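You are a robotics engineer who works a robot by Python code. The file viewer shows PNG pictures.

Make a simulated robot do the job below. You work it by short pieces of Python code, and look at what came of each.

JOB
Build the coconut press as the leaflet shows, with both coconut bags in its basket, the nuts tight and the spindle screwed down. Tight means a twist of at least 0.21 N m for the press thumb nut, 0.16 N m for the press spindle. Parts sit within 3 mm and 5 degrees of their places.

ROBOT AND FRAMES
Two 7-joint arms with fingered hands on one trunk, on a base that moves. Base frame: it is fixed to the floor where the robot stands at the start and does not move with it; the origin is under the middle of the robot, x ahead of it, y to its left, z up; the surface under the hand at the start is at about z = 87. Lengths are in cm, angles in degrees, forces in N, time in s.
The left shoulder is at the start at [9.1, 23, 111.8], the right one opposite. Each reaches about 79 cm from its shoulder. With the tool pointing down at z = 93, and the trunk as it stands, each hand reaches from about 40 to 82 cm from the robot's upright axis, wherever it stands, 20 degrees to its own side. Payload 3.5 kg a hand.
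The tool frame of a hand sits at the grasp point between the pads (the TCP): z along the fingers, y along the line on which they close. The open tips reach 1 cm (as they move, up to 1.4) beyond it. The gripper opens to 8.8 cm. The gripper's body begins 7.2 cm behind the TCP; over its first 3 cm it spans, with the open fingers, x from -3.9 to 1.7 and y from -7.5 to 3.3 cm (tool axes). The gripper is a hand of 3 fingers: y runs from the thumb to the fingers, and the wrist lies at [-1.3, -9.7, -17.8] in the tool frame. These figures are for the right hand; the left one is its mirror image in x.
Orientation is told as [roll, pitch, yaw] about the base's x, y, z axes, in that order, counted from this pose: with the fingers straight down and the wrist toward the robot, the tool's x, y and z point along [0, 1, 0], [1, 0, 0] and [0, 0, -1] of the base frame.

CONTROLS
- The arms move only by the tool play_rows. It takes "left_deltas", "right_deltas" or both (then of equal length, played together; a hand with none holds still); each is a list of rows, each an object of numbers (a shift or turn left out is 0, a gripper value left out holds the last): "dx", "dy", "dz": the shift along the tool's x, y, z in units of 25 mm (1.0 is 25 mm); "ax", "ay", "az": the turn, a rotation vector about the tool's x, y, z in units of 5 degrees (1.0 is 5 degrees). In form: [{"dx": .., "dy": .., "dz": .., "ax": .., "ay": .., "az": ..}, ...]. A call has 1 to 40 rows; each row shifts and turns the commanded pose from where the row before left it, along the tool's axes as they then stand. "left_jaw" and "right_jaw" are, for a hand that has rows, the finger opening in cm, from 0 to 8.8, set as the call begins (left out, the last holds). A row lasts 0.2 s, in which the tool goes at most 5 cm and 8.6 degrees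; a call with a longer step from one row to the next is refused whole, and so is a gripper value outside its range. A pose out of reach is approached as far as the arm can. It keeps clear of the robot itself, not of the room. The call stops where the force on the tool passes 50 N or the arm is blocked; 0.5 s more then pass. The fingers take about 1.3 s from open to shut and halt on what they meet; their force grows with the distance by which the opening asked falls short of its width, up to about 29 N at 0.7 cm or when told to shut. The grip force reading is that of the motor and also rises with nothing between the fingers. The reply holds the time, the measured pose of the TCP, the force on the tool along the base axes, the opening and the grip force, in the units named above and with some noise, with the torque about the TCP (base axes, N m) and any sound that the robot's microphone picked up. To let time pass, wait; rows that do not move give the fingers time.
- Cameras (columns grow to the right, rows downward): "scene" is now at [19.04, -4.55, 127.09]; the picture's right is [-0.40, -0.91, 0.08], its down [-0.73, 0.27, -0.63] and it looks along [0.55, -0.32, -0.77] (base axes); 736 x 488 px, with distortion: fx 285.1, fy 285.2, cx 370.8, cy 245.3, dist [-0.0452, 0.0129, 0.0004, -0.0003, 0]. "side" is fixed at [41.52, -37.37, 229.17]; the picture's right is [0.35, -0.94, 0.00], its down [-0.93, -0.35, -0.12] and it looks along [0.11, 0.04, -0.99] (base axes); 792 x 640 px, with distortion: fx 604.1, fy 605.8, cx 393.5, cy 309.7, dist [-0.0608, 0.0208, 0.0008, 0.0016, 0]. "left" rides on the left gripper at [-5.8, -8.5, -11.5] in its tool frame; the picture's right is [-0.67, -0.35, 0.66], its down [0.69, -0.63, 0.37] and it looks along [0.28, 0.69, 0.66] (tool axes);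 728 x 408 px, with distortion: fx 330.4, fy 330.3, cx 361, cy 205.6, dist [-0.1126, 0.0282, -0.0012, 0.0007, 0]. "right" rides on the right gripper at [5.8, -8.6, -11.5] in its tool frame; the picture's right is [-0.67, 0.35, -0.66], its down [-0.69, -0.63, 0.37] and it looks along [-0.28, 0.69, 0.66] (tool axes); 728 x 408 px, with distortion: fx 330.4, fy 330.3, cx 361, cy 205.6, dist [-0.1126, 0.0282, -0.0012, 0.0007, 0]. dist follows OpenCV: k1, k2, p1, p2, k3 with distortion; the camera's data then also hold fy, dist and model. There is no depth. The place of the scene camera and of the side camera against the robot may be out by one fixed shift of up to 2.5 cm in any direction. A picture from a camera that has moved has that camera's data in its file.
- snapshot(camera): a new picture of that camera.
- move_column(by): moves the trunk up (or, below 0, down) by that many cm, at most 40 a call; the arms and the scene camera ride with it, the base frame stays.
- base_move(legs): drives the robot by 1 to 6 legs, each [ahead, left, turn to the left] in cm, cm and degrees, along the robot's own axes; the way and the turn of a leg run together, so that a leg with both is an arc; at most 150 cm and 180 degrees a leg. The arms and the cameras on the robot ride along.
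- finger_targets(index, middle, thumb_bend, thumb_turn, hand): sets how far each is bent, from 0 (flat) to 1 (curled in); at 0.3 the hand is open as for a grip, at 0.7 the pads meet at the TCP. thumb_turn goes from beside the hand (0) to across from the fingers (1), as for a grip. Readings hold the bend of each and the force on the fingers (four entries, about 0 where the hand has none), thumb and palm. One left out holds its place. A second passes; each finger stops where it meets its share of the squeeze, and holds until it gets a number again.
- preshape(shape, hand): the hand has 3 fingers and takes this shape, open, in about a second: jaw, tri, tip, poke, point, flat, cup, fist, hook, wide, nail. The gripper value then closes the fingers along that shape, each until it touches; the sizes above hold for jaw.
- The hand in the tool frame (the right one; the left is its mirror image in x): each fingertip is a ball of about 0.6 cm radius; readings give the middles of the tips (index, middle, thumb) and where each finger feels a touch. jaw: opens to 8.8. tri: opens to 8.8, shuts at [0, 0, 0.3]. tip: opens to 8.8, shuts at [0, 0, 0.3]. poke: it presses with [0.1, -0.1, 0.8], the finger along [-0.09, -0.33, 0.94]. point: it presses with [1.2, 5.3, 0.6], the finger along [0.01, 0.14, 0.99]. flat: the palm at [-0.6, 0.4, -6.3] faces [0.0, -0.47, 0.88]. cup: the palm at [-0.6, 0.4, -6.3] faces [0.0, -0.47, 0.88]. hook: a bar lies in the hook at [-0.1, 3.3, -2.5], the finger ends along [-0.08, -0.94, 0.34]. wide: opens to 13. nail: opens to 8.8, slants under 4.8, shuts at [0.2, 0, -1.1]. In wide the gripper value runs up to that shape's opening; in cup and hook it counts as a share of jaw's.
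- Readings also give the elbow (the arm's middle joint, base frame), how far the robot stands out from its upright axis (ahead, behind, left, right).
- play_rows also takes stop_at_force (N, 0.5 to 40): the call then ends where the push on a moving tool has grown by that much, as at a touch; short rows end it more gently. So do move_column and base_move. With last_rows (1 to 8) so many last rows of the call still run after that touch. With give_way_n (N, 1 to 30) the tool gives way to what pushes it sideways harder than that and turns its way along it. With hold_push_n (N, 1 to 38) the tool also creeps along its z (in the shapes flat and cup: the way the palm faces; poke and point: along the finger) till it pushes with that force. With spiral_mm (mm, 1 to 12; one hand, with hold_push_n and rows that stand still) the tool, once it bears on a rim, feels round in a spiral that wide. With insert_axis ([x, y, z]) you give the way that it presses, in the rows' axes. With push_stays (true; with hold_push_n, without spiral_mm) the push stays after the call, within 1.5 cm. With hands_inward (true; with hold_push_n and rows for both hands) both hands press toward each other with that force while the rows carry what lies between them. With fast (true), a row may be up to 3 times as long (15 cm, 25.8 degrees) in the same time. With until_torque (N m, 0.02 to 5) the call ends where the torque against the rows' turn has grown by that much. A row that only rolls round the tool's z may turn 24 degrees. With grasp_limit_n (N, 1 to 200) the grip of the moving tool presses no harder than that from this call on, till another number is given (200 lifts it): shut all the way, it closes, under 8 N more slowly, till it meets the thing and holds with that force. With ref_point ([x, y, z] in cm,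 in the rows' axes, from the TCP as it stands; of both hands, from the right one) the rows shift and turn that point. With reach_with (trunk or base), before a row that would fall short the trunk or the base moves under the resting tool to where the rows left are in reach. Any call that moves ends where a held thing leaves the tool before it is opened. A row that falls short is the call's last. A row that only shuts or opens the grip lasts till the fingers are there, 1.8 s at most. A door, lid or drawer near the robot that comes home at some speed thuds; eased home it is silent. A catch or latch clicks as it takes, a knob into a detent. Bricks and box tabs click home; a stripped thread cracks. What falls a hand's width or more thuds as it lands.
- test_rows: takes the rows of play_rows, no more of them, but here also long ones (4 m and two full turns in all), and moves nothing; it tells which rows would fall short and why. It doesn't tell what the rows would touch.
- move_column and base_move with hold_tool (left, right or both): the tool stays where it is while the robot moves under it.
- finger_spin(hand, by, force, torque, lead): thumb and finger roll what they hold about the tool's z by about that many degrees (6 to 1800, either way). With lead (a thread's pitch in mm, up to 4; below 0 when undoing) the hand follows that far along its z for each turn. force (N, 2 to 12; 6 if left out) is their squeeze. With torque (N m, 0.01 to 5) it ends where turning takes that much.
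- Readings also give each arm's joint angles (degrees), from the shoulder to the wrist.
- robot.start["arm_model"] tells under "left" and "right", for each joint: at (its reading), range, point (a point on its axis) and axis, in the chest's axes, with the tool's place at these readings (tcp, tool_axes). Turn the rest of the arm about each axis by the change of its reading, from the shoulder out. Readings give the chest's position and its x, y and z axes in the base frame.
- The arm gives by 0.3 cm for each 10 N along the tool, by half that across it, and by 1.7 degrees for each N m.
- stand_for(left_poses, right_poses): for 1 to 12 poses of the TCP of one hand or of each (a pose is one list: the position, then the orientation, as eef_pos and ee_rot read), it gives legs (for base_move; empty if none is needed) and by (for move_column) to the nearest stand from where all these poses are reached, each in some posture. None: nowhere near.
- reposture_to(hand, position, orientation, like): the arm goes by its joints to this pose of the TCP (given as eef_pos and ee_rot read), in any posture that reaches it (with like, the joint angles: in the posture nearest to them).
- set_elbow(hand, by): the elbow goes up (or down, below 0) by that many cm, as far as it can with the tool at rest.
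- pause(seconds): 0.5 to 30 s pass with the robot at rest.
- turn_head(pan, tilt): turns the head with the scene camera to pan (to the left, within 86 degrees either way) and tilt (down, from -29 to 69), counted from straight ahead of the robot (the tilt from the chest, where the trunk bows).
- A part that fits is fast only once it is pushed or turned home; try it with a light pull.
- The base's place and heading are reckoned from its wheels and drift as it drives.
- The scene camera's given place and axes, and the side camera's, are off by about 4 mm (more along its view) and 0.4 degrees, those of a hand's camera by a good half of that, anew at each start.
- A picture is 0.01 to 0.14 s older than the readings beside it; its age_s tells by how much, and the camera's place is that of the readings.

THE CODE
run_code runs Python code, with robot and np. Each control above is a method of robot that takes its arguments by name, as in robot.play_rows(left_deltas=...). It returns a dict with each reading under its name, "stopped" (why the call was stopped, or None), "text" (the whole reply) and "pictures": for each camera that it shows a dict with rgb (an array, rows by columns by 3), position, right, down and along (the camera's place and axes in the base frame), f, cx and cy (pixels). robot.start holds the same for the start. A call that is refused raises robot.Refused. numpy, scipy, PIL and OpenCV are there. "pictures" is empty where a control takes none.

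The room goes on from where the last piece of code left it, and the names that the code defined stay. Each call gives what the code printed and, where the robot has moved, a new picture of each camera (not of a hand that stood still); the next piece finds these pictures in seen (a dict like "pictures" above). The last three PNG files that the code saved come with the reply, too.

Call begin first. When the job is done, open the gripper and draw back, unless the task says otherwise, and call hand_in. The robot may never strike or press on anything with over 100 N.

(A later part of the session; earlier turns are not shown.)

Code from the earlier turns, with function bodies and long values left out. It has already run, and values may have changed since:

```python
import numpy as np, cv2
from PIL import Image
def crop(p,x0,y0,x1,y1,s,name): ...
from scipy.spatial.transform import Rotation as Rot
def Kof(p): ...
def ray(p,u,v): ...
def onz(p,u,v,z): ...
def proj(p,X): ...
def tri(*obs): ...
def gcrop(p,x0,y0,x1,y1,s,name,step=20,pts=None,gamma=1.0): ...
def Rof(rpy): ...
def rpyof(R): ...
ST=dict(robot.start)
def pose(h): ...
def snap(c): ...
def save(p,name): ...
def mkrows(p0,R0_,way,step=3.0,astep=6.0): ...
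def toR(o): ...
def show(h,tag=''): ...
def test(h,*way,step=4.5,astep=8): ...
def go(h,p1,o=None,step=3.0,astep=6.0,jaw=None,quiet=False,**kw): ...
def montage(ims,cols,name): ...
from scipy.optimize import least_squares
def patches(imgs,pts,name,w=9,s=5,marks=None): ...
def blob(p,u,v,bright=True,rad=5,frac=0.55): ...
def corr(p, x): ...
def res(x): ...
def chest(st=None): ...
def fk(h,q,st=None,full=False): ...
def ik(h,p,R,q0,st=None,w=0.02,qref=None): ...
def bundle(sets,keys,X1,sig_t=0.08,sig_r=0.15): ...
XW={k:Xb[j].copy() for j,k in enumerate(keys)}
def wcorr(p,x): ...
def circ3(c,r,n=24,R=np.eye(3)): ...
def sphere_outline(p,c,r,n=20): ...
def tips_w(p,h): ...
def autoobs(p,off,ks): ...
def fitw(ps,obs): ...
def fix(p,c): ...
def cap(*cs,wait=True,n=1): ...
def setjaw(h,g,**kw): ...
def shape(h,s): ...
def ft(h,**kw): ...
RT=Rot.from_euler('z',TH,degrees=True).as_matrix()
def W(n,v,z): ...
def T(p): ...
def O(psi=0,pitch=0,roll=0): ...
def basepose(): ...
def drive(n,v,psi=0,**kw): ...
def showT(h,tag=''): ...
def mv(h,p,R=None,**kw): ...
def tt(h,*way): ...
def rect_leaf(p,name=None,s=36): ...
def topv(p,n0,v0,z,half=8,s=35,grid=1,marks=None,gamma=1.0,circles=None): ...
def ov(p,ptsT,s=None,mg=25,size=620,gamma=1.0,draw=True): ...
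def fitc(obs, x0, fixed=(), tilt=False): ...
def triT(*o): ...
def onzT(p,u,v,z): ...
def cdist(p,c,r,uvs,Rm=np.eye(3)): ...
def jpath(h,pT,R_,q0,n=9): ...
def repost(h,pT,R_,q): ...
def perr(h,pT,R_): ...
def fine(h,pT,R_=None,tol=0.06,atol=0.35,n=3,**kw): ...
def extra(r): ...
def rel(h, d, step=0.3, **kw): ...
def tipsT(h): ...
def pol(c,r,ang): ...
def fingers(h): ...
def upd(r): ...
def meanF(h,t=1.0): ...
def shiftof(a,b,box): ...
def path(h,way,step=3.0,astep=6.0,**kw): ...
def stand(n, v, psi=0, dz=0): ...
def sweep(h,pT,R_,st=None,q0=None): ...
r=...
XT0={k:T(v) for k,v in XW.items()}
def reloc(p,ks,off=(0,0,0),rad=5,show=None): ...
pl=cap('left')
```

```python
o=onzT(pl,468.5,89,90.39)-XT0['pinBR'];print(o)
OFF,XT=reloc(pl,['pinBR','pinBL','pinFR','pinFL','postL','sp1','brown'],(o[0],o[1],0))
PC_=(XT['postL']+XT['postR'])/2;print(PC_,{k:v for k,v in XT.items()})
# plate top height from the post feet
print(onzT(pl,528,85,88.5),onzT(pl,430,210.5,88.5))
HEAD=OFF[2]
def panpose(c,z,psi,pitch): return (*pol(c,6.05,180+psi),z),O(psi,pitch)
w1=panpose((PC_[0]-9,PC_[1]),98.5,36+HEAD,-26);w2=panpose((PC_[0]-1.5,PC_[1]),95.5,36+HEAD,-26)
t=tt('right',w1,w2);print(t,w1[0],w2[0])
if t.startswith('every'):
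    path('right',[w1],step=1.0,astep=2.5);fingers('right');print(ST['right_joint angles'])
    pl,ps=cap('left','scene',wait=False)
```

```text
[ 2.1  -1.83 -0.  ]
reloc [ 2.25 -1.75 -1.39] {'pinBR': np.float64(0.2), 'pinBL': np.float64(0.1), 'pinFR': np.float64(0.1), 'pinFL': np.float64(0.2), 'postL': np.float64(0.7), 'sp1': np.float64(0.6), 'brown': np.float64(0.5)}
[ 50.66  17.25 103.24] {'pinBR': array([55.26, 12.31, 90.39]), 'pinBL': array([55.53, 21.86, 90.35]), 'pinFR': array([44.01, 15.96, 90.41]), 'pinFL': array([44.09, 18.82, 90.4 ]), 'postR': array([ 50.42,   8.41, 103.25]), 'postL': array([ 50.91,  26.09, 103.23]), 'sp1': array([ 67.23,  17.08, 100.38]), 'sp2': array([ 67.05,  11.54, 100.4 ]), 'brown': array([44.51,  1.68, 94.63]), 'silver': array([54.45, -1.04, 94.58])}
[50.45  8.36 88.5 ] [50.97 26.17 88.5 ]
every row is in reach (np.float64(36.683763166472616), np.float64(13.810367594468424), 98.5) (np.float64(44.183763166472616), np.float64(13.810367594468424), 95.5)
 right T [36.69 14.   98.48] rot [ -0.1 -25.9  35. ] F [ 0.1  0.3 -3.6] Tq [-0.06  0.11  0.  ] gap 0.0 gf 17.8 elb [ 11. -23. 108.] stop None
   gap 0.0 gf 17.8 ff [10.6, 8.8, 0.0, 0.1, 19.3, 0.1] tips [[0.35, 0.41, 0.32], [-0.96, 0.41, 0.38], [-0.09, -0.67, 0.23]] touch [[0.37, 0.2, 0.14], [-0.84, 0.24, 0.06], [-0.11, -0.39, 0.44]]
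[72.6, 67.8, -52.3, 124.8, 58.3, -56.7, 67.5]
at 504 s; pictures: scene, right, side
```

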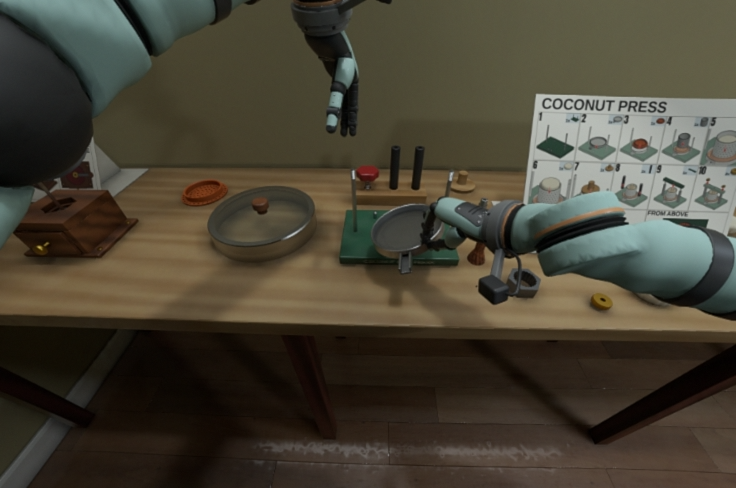

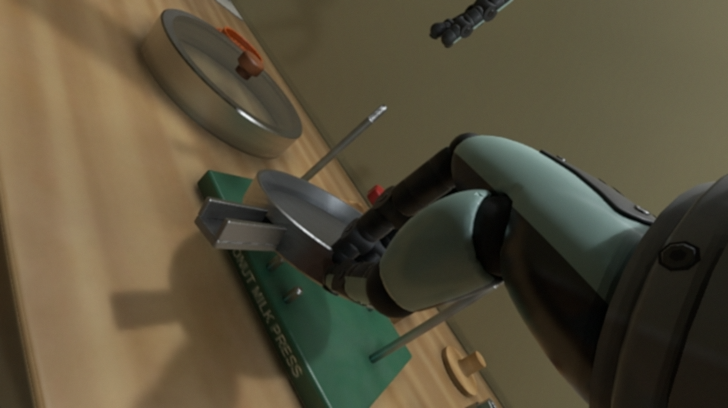

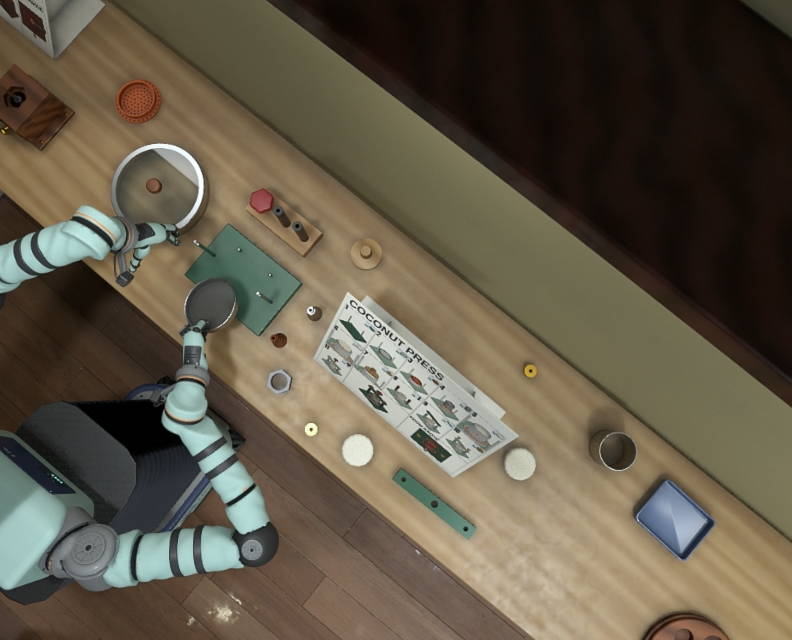

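```python
montage([ov(pl,circ3((40.5,17.2,97),9),draw=False,size=760,mg=5),ov(ps,circ3((40.5,17.2,97),9),draw=False,size=700,mg=5)],2,'l2.png')
```

```text
at 504 s; pictures: l2.png
```

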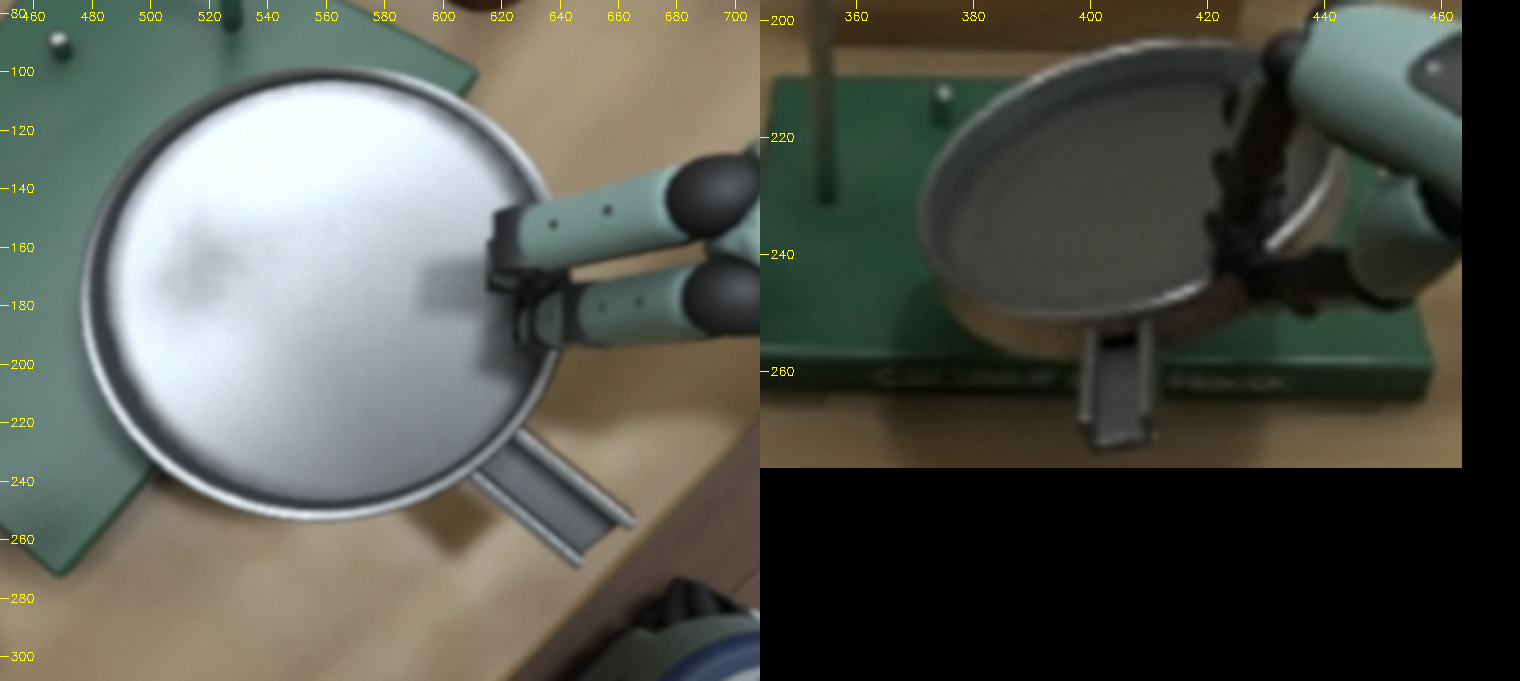

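```python
ob=[(pl,[(563,99.5),(478,178),(556,252.5),(637,150),(600,108),(510,116),(500,231),(610,235),(636,200)]),(ps,[(417,204),(371.5,232),(397,251),(417,246.5),(438,232),(390,211)])]
x,e=fitc(ob,(41.5,17.2,97,6.05,-10,10),fixed=(3,),tilt=True);print(x,e)
Rm=Rot.from_euler('xy',x[4:6],degrees=True).as_matrix();nz=Rm[:,2];print('normal',nz,'tilt',np.degrees(np.arccos(nz[2])))
def onplane(p,u,v,c,nz):
    o,d=ray(p,u,v);o=T(o);d=T(d);return o+d*((np.array(c)-o)@nz)/(d@nz)
e1=onplane(pl,665,254.5,x[:3]-0.4*nz,nz);e2=onplane(pl,647,268,x[:3]-0.4*nz,nz);print(e1,e2,(e1+e2)/2-x[:3])
print(T(pose('right')[0]))
```

```text
[ 41.91  17.02  97.35   6.05 -16.01   1.02] 0.8484994034759006
normal [0.02 0.28 0.96] tilt 16.04123523888531
[32.35 17.17 97.06] [32.53 18.61 96.64] [-9.47  0.87 -0.5 ]
[36.69 14.   98.48]
at 504 s; pictures: none, as the robot has not moved
```

```python
def frame(nz,xdir):
    nz=np.array(nz,float);nz/=np.linalg.norm(nz);xd=np.array(xdir,float)
    if xd.size==1: a=np.radians(float(xd));xd=np.array([np.cos(a),np.sin(a),-(np.cos(a)*nz[0]+np.sin(a)*nz[1])/nz[2]])
    xd=xd-nz*(xd@nz);xd/=np.linalg.norm(xd);return np.stack([xd,np.cross(nz,xd),nz],1)
def tiltn(t,az): t,az=np.radians([t,az]);return np.array([np.sin(t)*np.cos(az),np.sin(t)*np.sin(az),np.cos(t)])
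def poseT(h,st=None):
    st=st or ST;return T(st[h+'_eef_pos']),RT.T@Rof(st[h+'_ee_rot'])
def attach(h,c,Rp,st=None):
    p,R=poseT(h,st);return R.T@(np.array(c)-p),R.T@Rp
def toolfor(att,c,Rp):
    R=Rp@att[1].T;return np.array(c)-R@att[0],RT@R
def objnow(h,att,st=None):
    p,R=poseT(h,st);return p+R@att[0],R@att[1]
ATT=attach('right',x[:3],frame(nz,(e1+e2)/2-x[:3]));print(ATT[0])
ZP=88.5
Rd=frame(tiltn(12,36),180+HEAD)
zc=ZP+6.17*np.sin(np.radians(12))+1.83*np.cos(np.radians(12));print(zc)
w1=toolfor(ATT,(PC_[0]-7,PC_[1],97),Rd);w2=toolfor(ATT,(PC_[0]-0.7,PC_[1]-0.1,zc+2.5),Rd)
print(w1[0],w2[0],rpyof(RT.T@w2[1]))
t=tt('right',w1,w2);print(t)
if t.startswith('every'):
    path('right',[w1,w2],step=0.8,astep=2.5,stop_at_force=5);fingers('right');print(ST['right_joint angles'])
    pl,ps=cap('left','scene',wait=False)
    def panpts(c,Rp):
        return np.vstack([circ3(c,6.05,48,Rp),[c+Rp@[a,b,-0.4] for a in (7,8,9,9.4) for b in(-.75,.75)]])
    pts=panpts(*objnow('right',ATT))
    montage([ov(pl,pts,size=760),ov(ps,pts,size=700)],2,'l3.png')
```

```text
[-0.52  4.91  3.64]
91.57282524168843
[38.88 13.68 98.44] [45.18 13.58 95.51] [ 14.41 -23.1   32.82]
every row is in reach
 right T [45.24 13.53 95.63] rot [ 14.4 -23.2  32.9] F [-0.5  1.1 -1.2] Tq [0.01 0.04 0.04] gap 0.0 gf 17.7 elb [ 14. -20. 107.] stop None
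   gap 0.0 gf 17.7 ff [0.0, 10.3, 0.0, 0.0, 0.0, 0.1] tips [[0.63, -0.2, 0.13], [-1.28, 0.69, 0.42], [-0.18, 0.13, 0.09]] touch [None, [-1.13, 0.51, 0.18], None]
[75.3, 60.7, -56.8, 96.5, 85.4, -36.5, 32.7]
at 508 s; pictures: scene, right, side, l3.png
```

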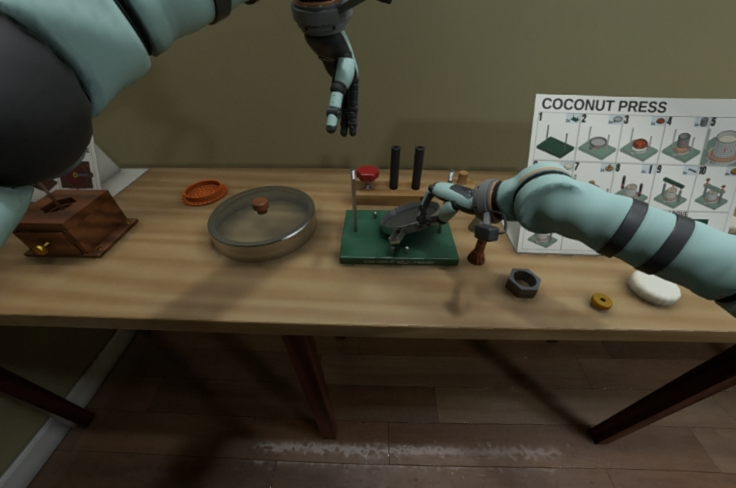

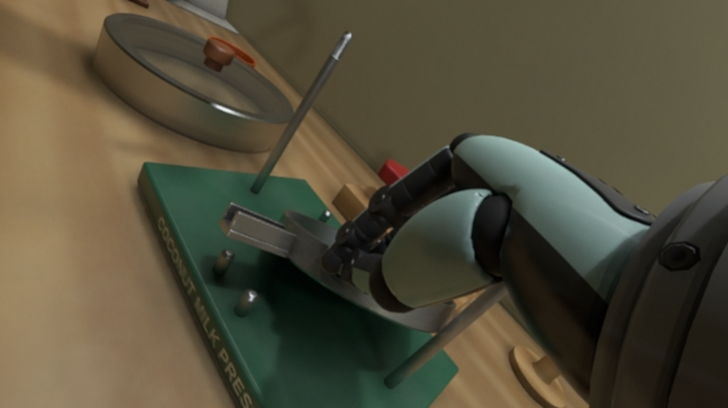

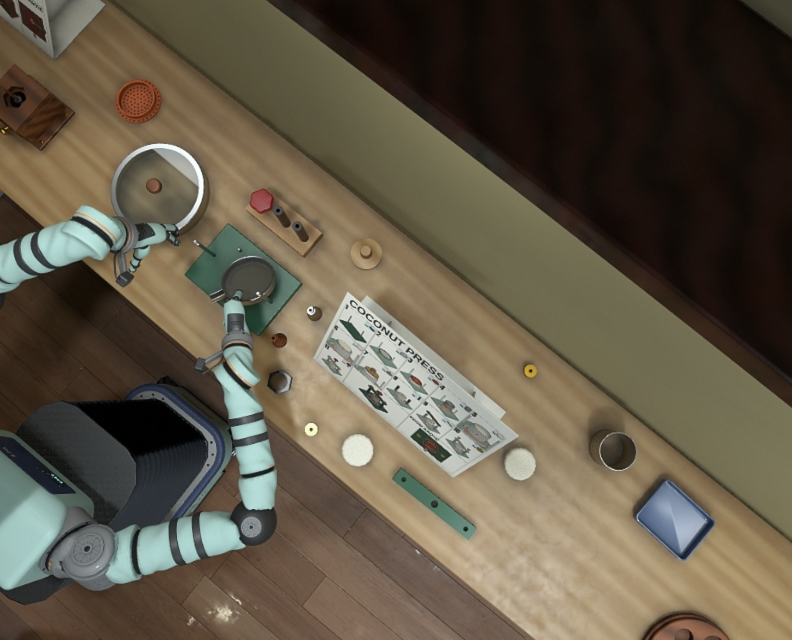

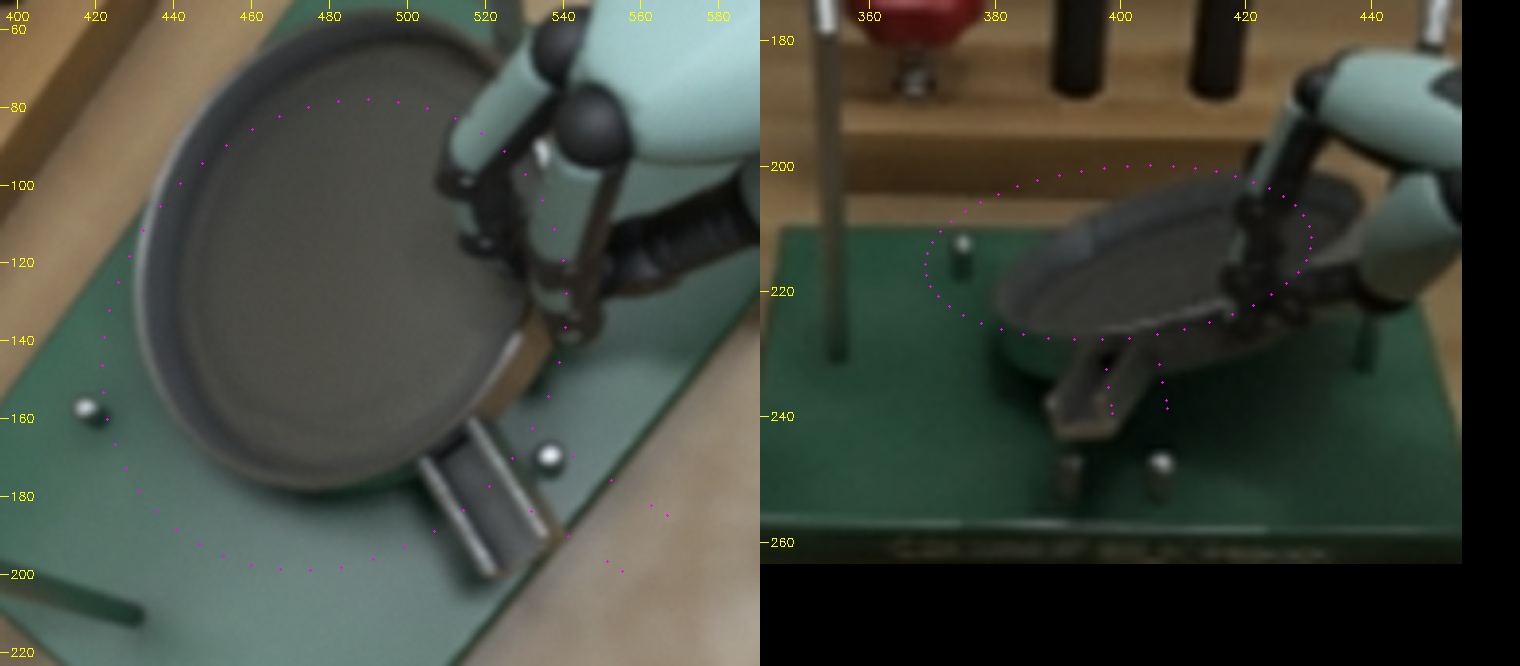

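```python
pl,ps,pr=cap('left','scene','right');fingers('right');showT('right')
montage([gcrop(pl,410,40,570,210,4.4,None,gamma=.7),gcrop(ps,365,180,455,265,8,None,gamma=.6),gcrop(pr,200,170,470,400,2.7,None,gamma=.6)],2,'l4.png')
```

```text
gap 0.0 gf 18.0 ff [0.1, 10.6, 0.1, 0.0, 0.0, 0.0] tips [[0.63, -0.2, 0.13], [-1.28, 0.69, 0.42], [-0.2, 0.1, -0.1]] touch [None, [-1.1, 0.47, 0.19], None]
 right T [45.19 13.67 95.58] rot [ 14.4 -23.3  32.9] F [-0.1  0.6 -2. ] Tq [0.03 0.05 0.08] gap 0.0 gf 18.0 elb [ 14. -20. 107.] stop None
at 509 s; pictures: scene, side, l4.png
```

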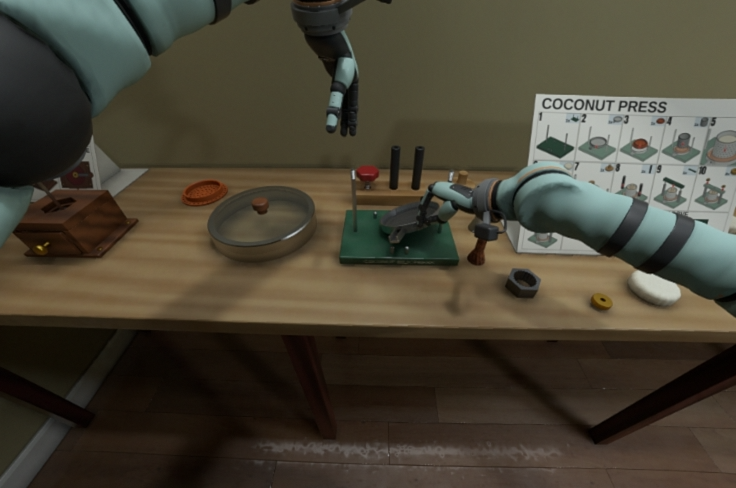

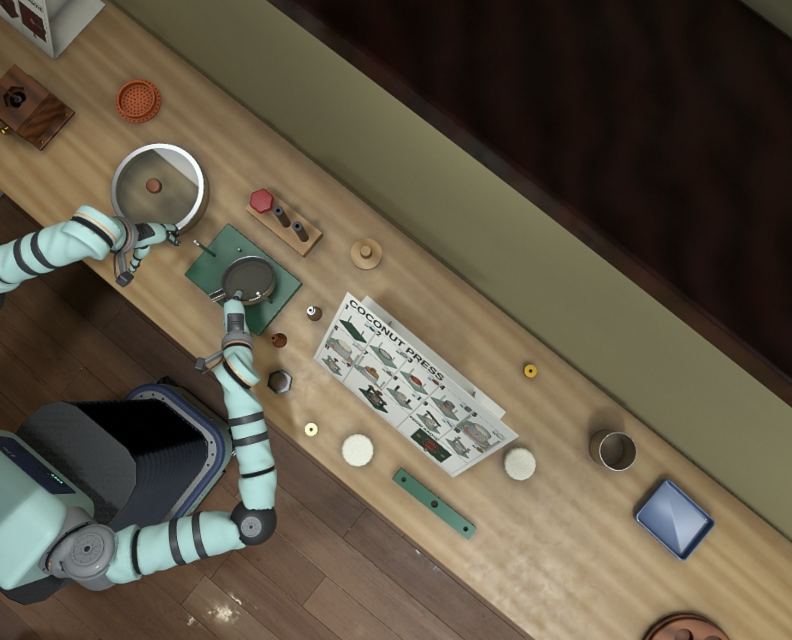

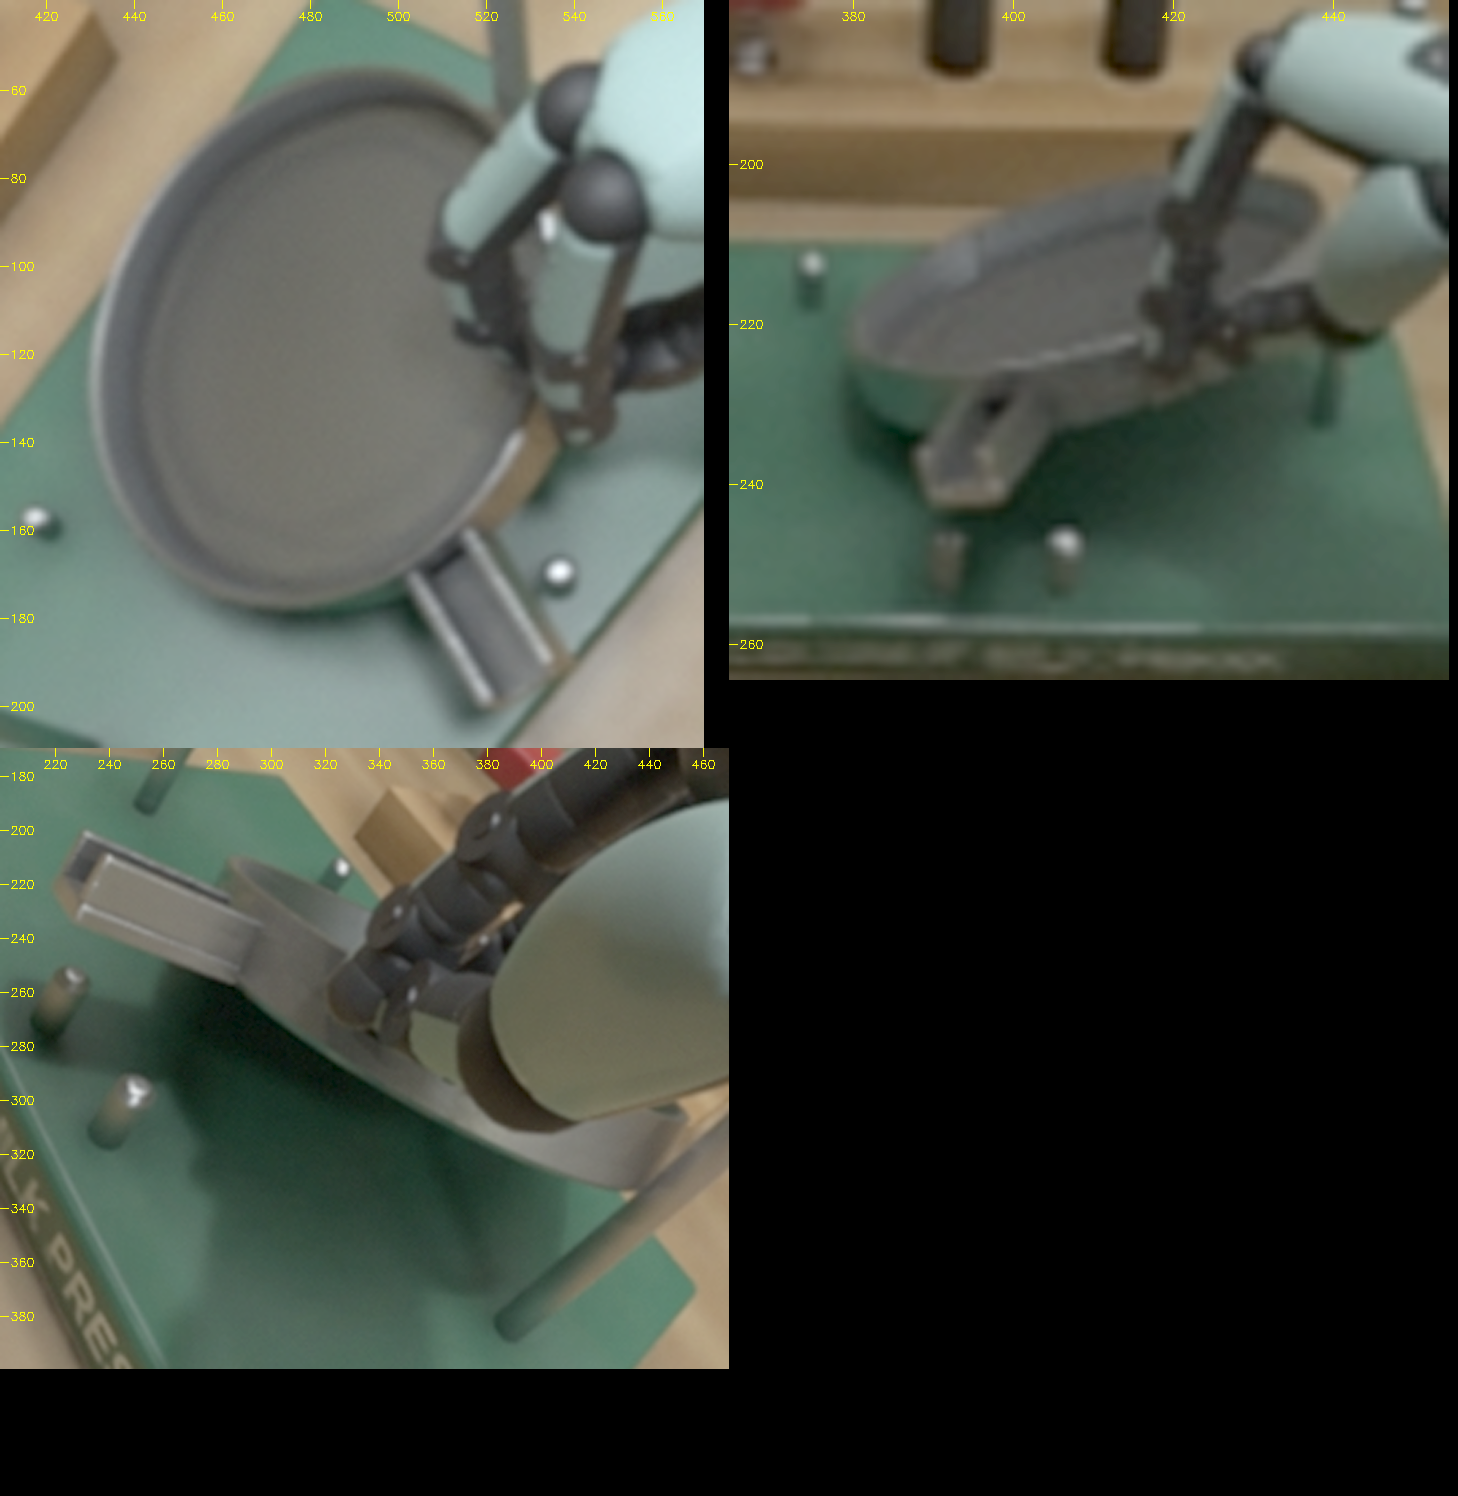

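```python
ob=[(pl,[(492,55),(455,79),(431,122),(440,156),(475,177),(505,167),(527,138),(518,65)]),(ps,[(425,201),(395,208.5),(379.5,221),(394,226.5),(412,222.5),(438,206)])]
x,e=fitc(ob,(50.5,15.2,93,6.05,-15,15),fixed=(3,),tilt=True);print(x,e)
Rm=Rot.from_euler('xy',x[4:6],degrees=True).as_matrix();nz=Rm[:,2];print('normal',nz,'tilt',np.degrees(np.arccos(nz[2])),'az',np.degrees(np.arctan2(nz[1],nz[0])))
e1=onplane(pl,533.5,191,x[:3]-0.4*nz,nz);e2=onplane(pl,519,199.5,x[:3]-0.4*nz,nz);d=(e1+e2)/2-x[:3];print(e1,e2,d,np.degrees(np.arctan2(d[1],d[0])))
B=circ3(x[:3]-1.83*nz,6.17,72,Rm);print('lowest',B[np.argmin(B[:,2])],'highest',B[np.argmax(B[:,2])])
for k in('pinBR','pinBL','pinFR','pinFL'):
    q=(XT[k]-(x[:3]-1.83*nz))@Rm;print(k,'radius',np.hypot(*q[:2]).round(2),'pin top above pan bottom',q[2].round(2))
```

```text
[ 51.39  15.12  93.19   6.05 -18.41  18.35] 1.1724892703825691
normal [0.3  0.32 0.9 ] tilt 25.76141250441438 az 46.59788576409157
[42.58 18.37 94.53] [43.18 19.66 93.87] [-8.51  3.9   1.01] 155.3841281672302
lowest [54.55 18.68 88.86] highest [47.14 10.4  94.22]
pinBR radius 5.06 pin top above pan bottom -0.42
pinBL radius 8.37 pin top above pan bottom 2.64
pinFR radius 6.57 pin top above pan bottom -2.61
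pinFL radius 7.9 pin top above pan bottom -1.69
at 509 s; pictures: none, as the robot has not moved
```

```python
def RzW(a): return Rot.from_euler('z',a,degrees=True).as_matrix()
p,R=pose('right');pT=T(p)
w=[(pT+[-0.3,0,0],RzW(18)@R)]
t=tt('right',*w);print(t)
path('right',w,step=0.5,astep=1.5,stop_at_force=4);fingers('right')
pl,ps,pr=cap('left','scene','right')
montage([gcrop(pl,400,40,590,230,3.9,None,gamma=.7),gcrop(ps,355,180,455,265,7.4,None,gamma=.6)],2,'l5.png')
```

```text
every row is in reach
 right T [44.72 13.46 95.54] rot [ 14.6 -23.5  50.5] F [-1.5  0.  -1.7] Tq [0.03 0.07 0.02] gap 0.0 gf 17.9 elb [ 15. -18. 104.] stop None
   gap 0.0 gf 17.9 ff [0.0, 13.1, 0.0, 0.0, 0.0, 0.0] tips [[0.38, -0.04, 0.22], [-1.28, 0.69, 0.42], [-0.24, 0.21, 0.04]] touch [None, [-1.05, 0.5, 0.2], None]
at 512 s; pictures: scene, right, side, l5.png
```

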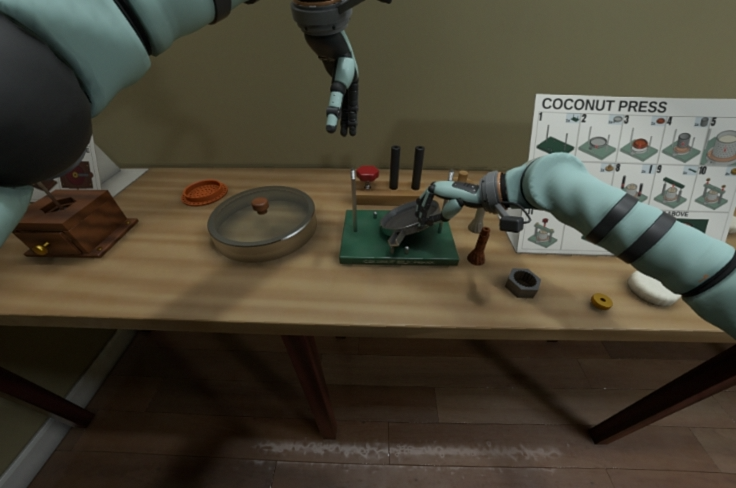

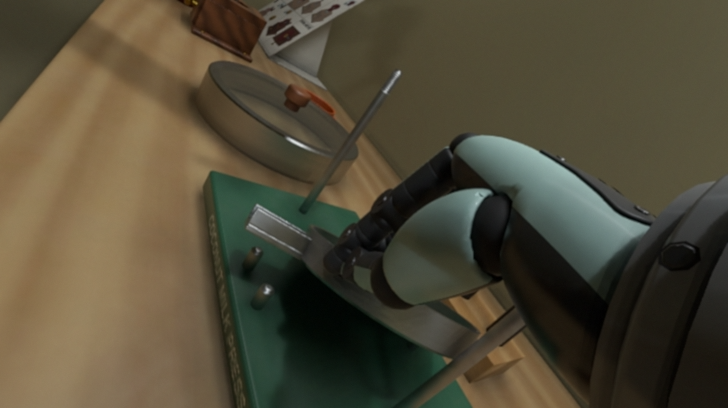

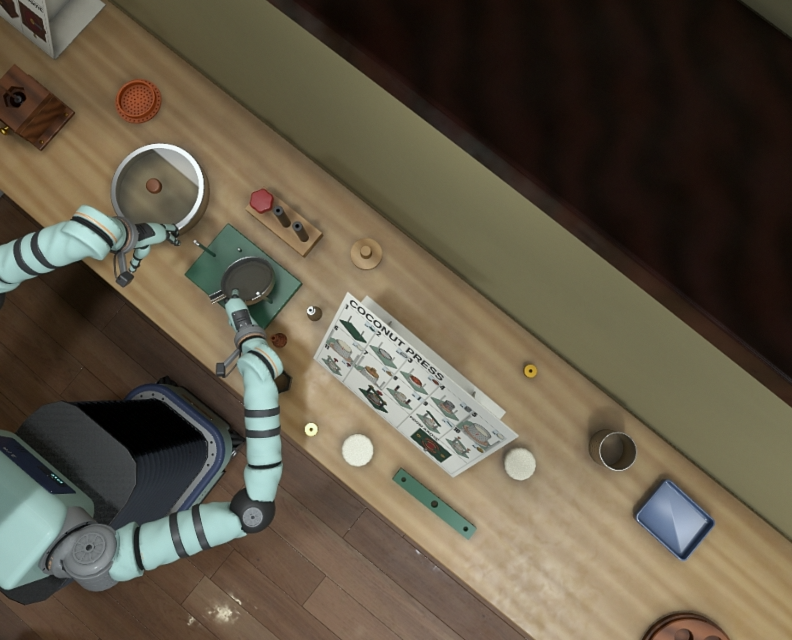

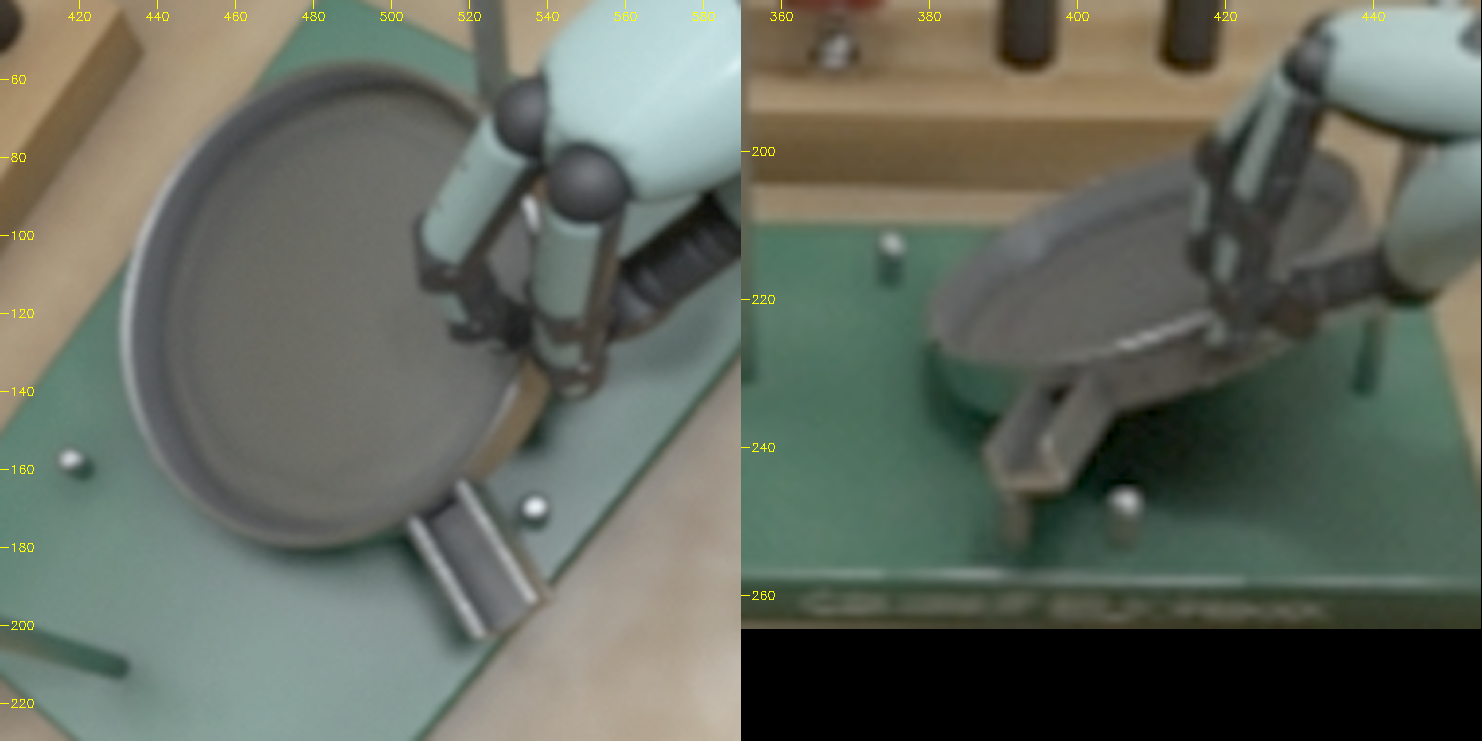

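```python
def panlook(name):
    global pl,ps
    pl,ps=cap('left','scene')
    montage([gcrop(pl,400,40,610,250,3.7,None,gamma=.7),gcrop(ps,355,180,460,285,7,None,gamma=.6)],2,name)
rel('right',(-1.3,-1.3,-0.4),step=0.15,stop_at_force=4);fingers('right')
panlook('l6.png')
```

```text
right T [43.7  12.32 95.14] rot [ 14.4 -23.4  50.6] F [-0.8  0.5 -2.3] Tq [0.02 0.11 0.  ] gap 0.0 gf 17.9 elb [ 14. -19. 104.] stop None
   gap 0.0 gf 17.9 ff [0.0, 11.9, 0.0, 0.0, 0.0, 0.0] tips [[0.43, -0.17, 0.26], [-1.28, 0.69, 0.42], [-0.24, 0.21, 0.02]] touch [None, [-1.1, 0.53, 0.25], None]
at 515 s; pictures: scene, right, side, l6.png
```

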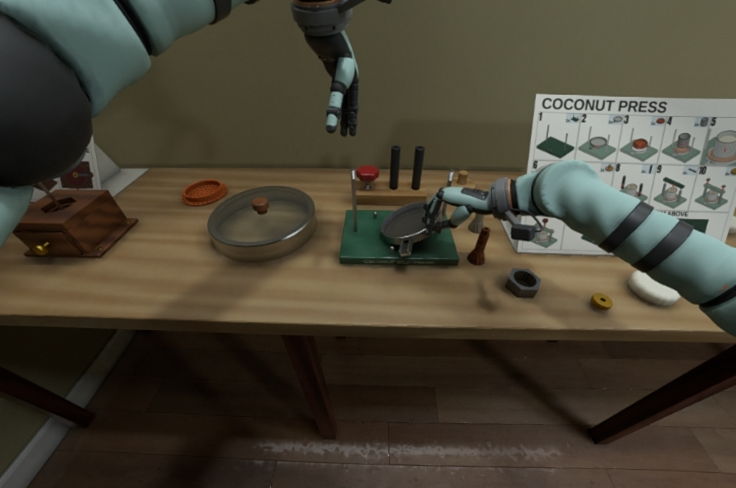

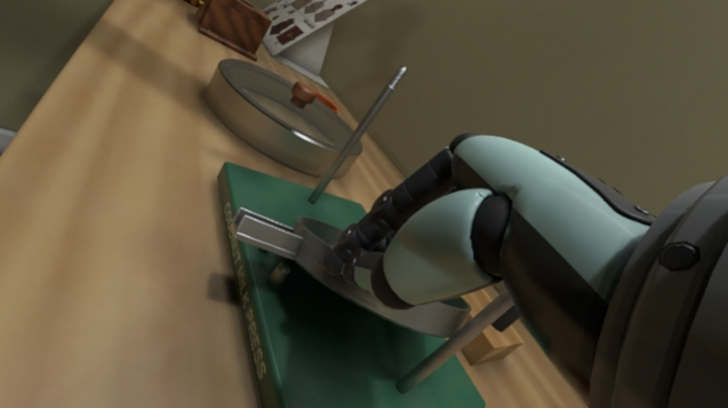

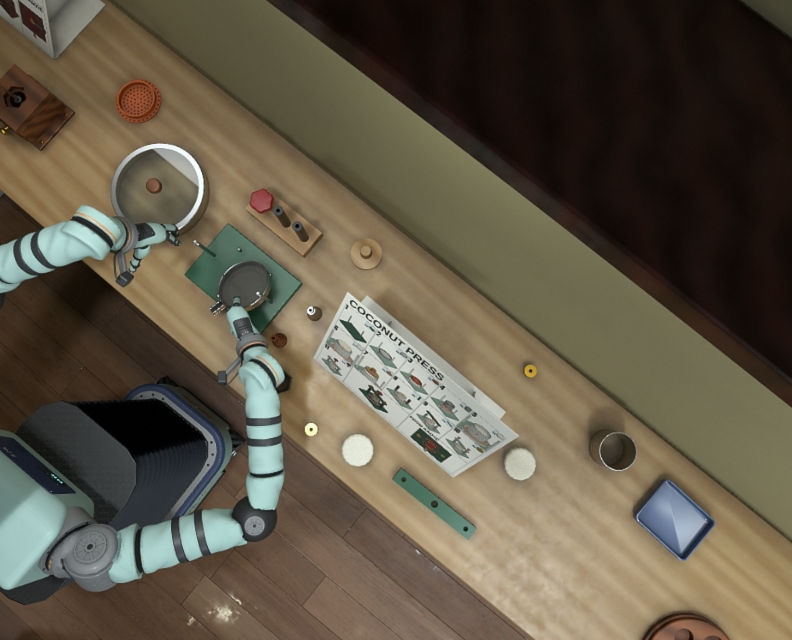

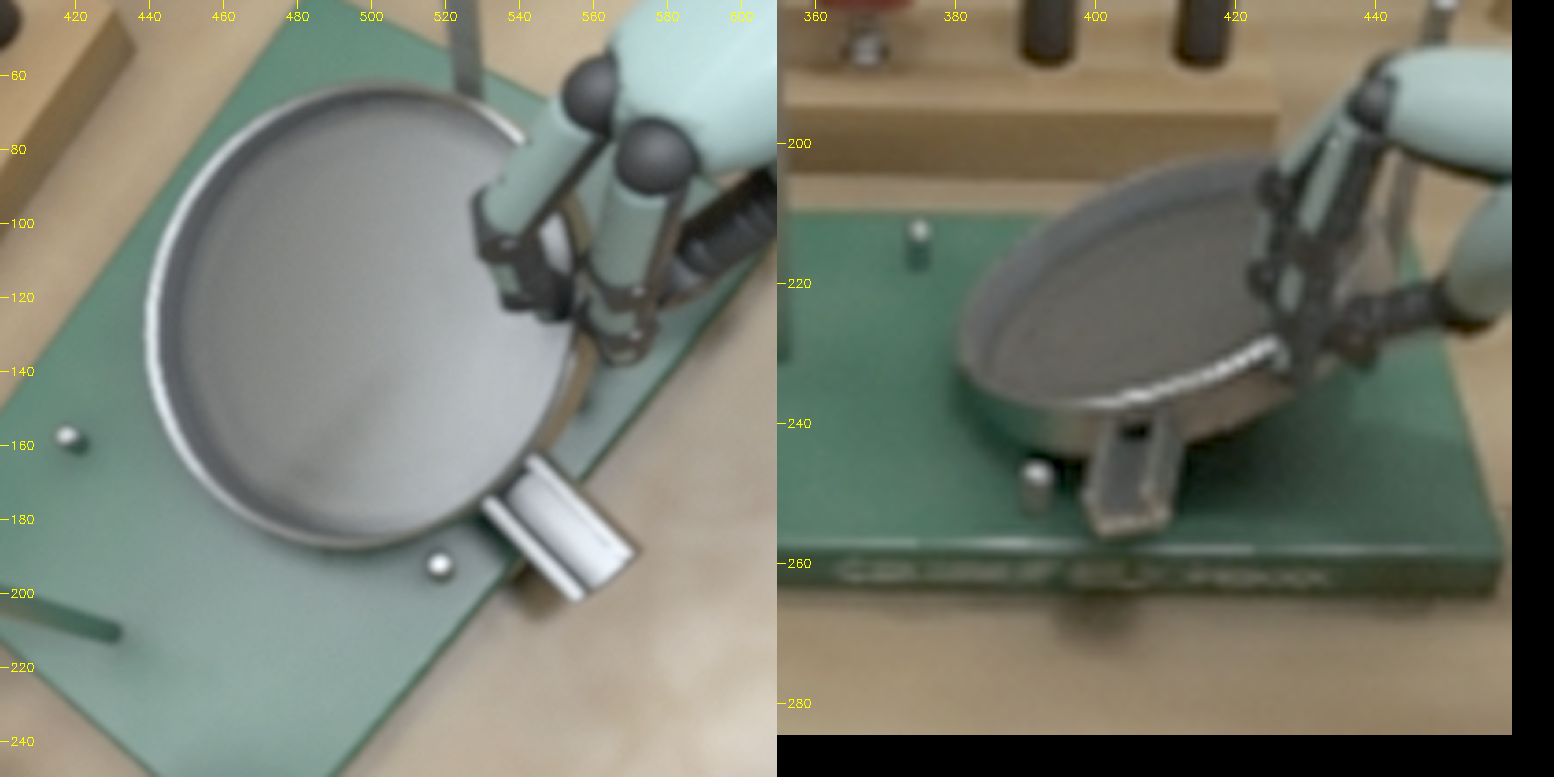

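```python
print('scene check',[(k,(proj(ps,W(*XT[k]))[0]).round(1)) for k in('pinBL','pinFL')],blob(ps,374.5,212.5,rad=3),blob(ps,391.5,247,rad=3))
def panfit(l,s_,sp,x0):
    x,e=fitc([(pl,l)]+([(ps,s_)] if s_ else []),x0,fixed=(3,),tilt=True)
    Rm=Rot.from_euler('xy',x[4:6],degrees=True).as_matrix();nz=Rm[:,2];print(x,round(e,2),'tilt %.1f az %.0f'%(np.degrees(np.arccos(nz[2])),np.degrees(np.arctan2(nz[1],nz[0]))))
    e1=onplane(pl,*sp[0],x[:3]-0.4*nz,nz);e2=onplane(pl,*sp[1],x[:3]-0.4*nz,nz);d=(e1+e2)/2-x[:3];print('spout end',(e1+e2)/2,'dir %.1f'%np.degrees(np.arctan2(d[1],d[0])))
    cb=x[:3]-1.83*nz;B=circ3(cb,6.17,72,Rm);print('bottom centre',cb,'lowest',B[np.argmin(B[:,2])])
    Fp=frame(nz,d)
    for k in('pinBR','pinBL','pinFR','pinFL'):
        q=(XT[k]-cb)@Fp;print('  ',k,'radius %.2f lateral %.2f top above bottom %.2f'%(np.hypot(*q[:2]),q[1],q[2]))
    return x
x=panfit([(502,62),(460,80),(440.5,126),(455,168),(493,187),(531,171),(553,140),(540,77)],[(420,202.5),(395,210.5),(380.5,229),(398,237),(424,229.5)],[(568.5,189.5),(556,201)],(49,15.5,93,6.05,-18,12))
```

```text
scene check [('pinBL', array([374.5, 212.4])), ('pinFL', array([391.2, 247.1]))] (np.float64(374.9816336090433), np.float64(212.23965179797796)) (np.float64(391.64512164783895), np.float64(247.18146007402478))
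[ 49.74  15.02  93.06   6.05 -20.8    7.66] 0.66 tilt 22.1 az 71
spout end [40.49 17.12 93.06] dir 167.2
bottom centre [49.51 14.37 91.36] lowest [51.33 19.79 89.04]
   pinBR radius 6.11 lateral 0.31 top above bottom -0.91
   pinBL radius 9.34 lateral -8.39 top above bottom 2.47
   pinFR radius 5.72 lateral -0.67 top above bottom -1.00
   pinFL radius 7.08 lateral -3.28 top above bottom 0.02
at 515 s; pictures: none, as the robot has not moved
```

```python
rel('right',(0.2,3.0,0.3),step=0.2,stop_at_force=4);fingers('right')
rel('right',(0,0,-1.1),step=0.15,stop_at_force=4);fingers('right')
panlook('l7.png')
```

```text
right T [43.68 15.42 95.39] rot [ 14.6 -23.4  50.5] F [-0.6 -0.7 -1.9] Tq [ 0.    0.06 -0.03] gap 0.0 gf 18.1 elb [ 15. -18. 104.] stop None
   gap 0.0 gf 18.1 ff [0.0, 11.8, 0.1, 0.0, 0.1, 0.0] tips [[0.43, -0.17, 0.26], [-1.28, 0.69, 0.42], [-0.24, 0.21, 0.02]] touch [None, [-0.96, 0.48, 0.28], None]
 right T [43.74 15.43 94.39] rot [ 14.4 -23.5  50.6] F [-0.  -0.3 -1.5] Tq [ 0.02  0.07 -0.02] gap 0.0 gf 18.2 elb [ 15. -18. 104.] stop None
   gap 0.0 gf 18.2 ff [0.0, 11.1, 0.1, 0.0, 0.0, 0.1] tips [[0.43, -0.17, 0.26], [-1.28, 0.69, 0.42], [-0.24, 0.21, 0.02]] touch [None, [-0.99, 0.51, 0.32], None]
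at 521 s; pictures: scene, right, side, l7.png
```

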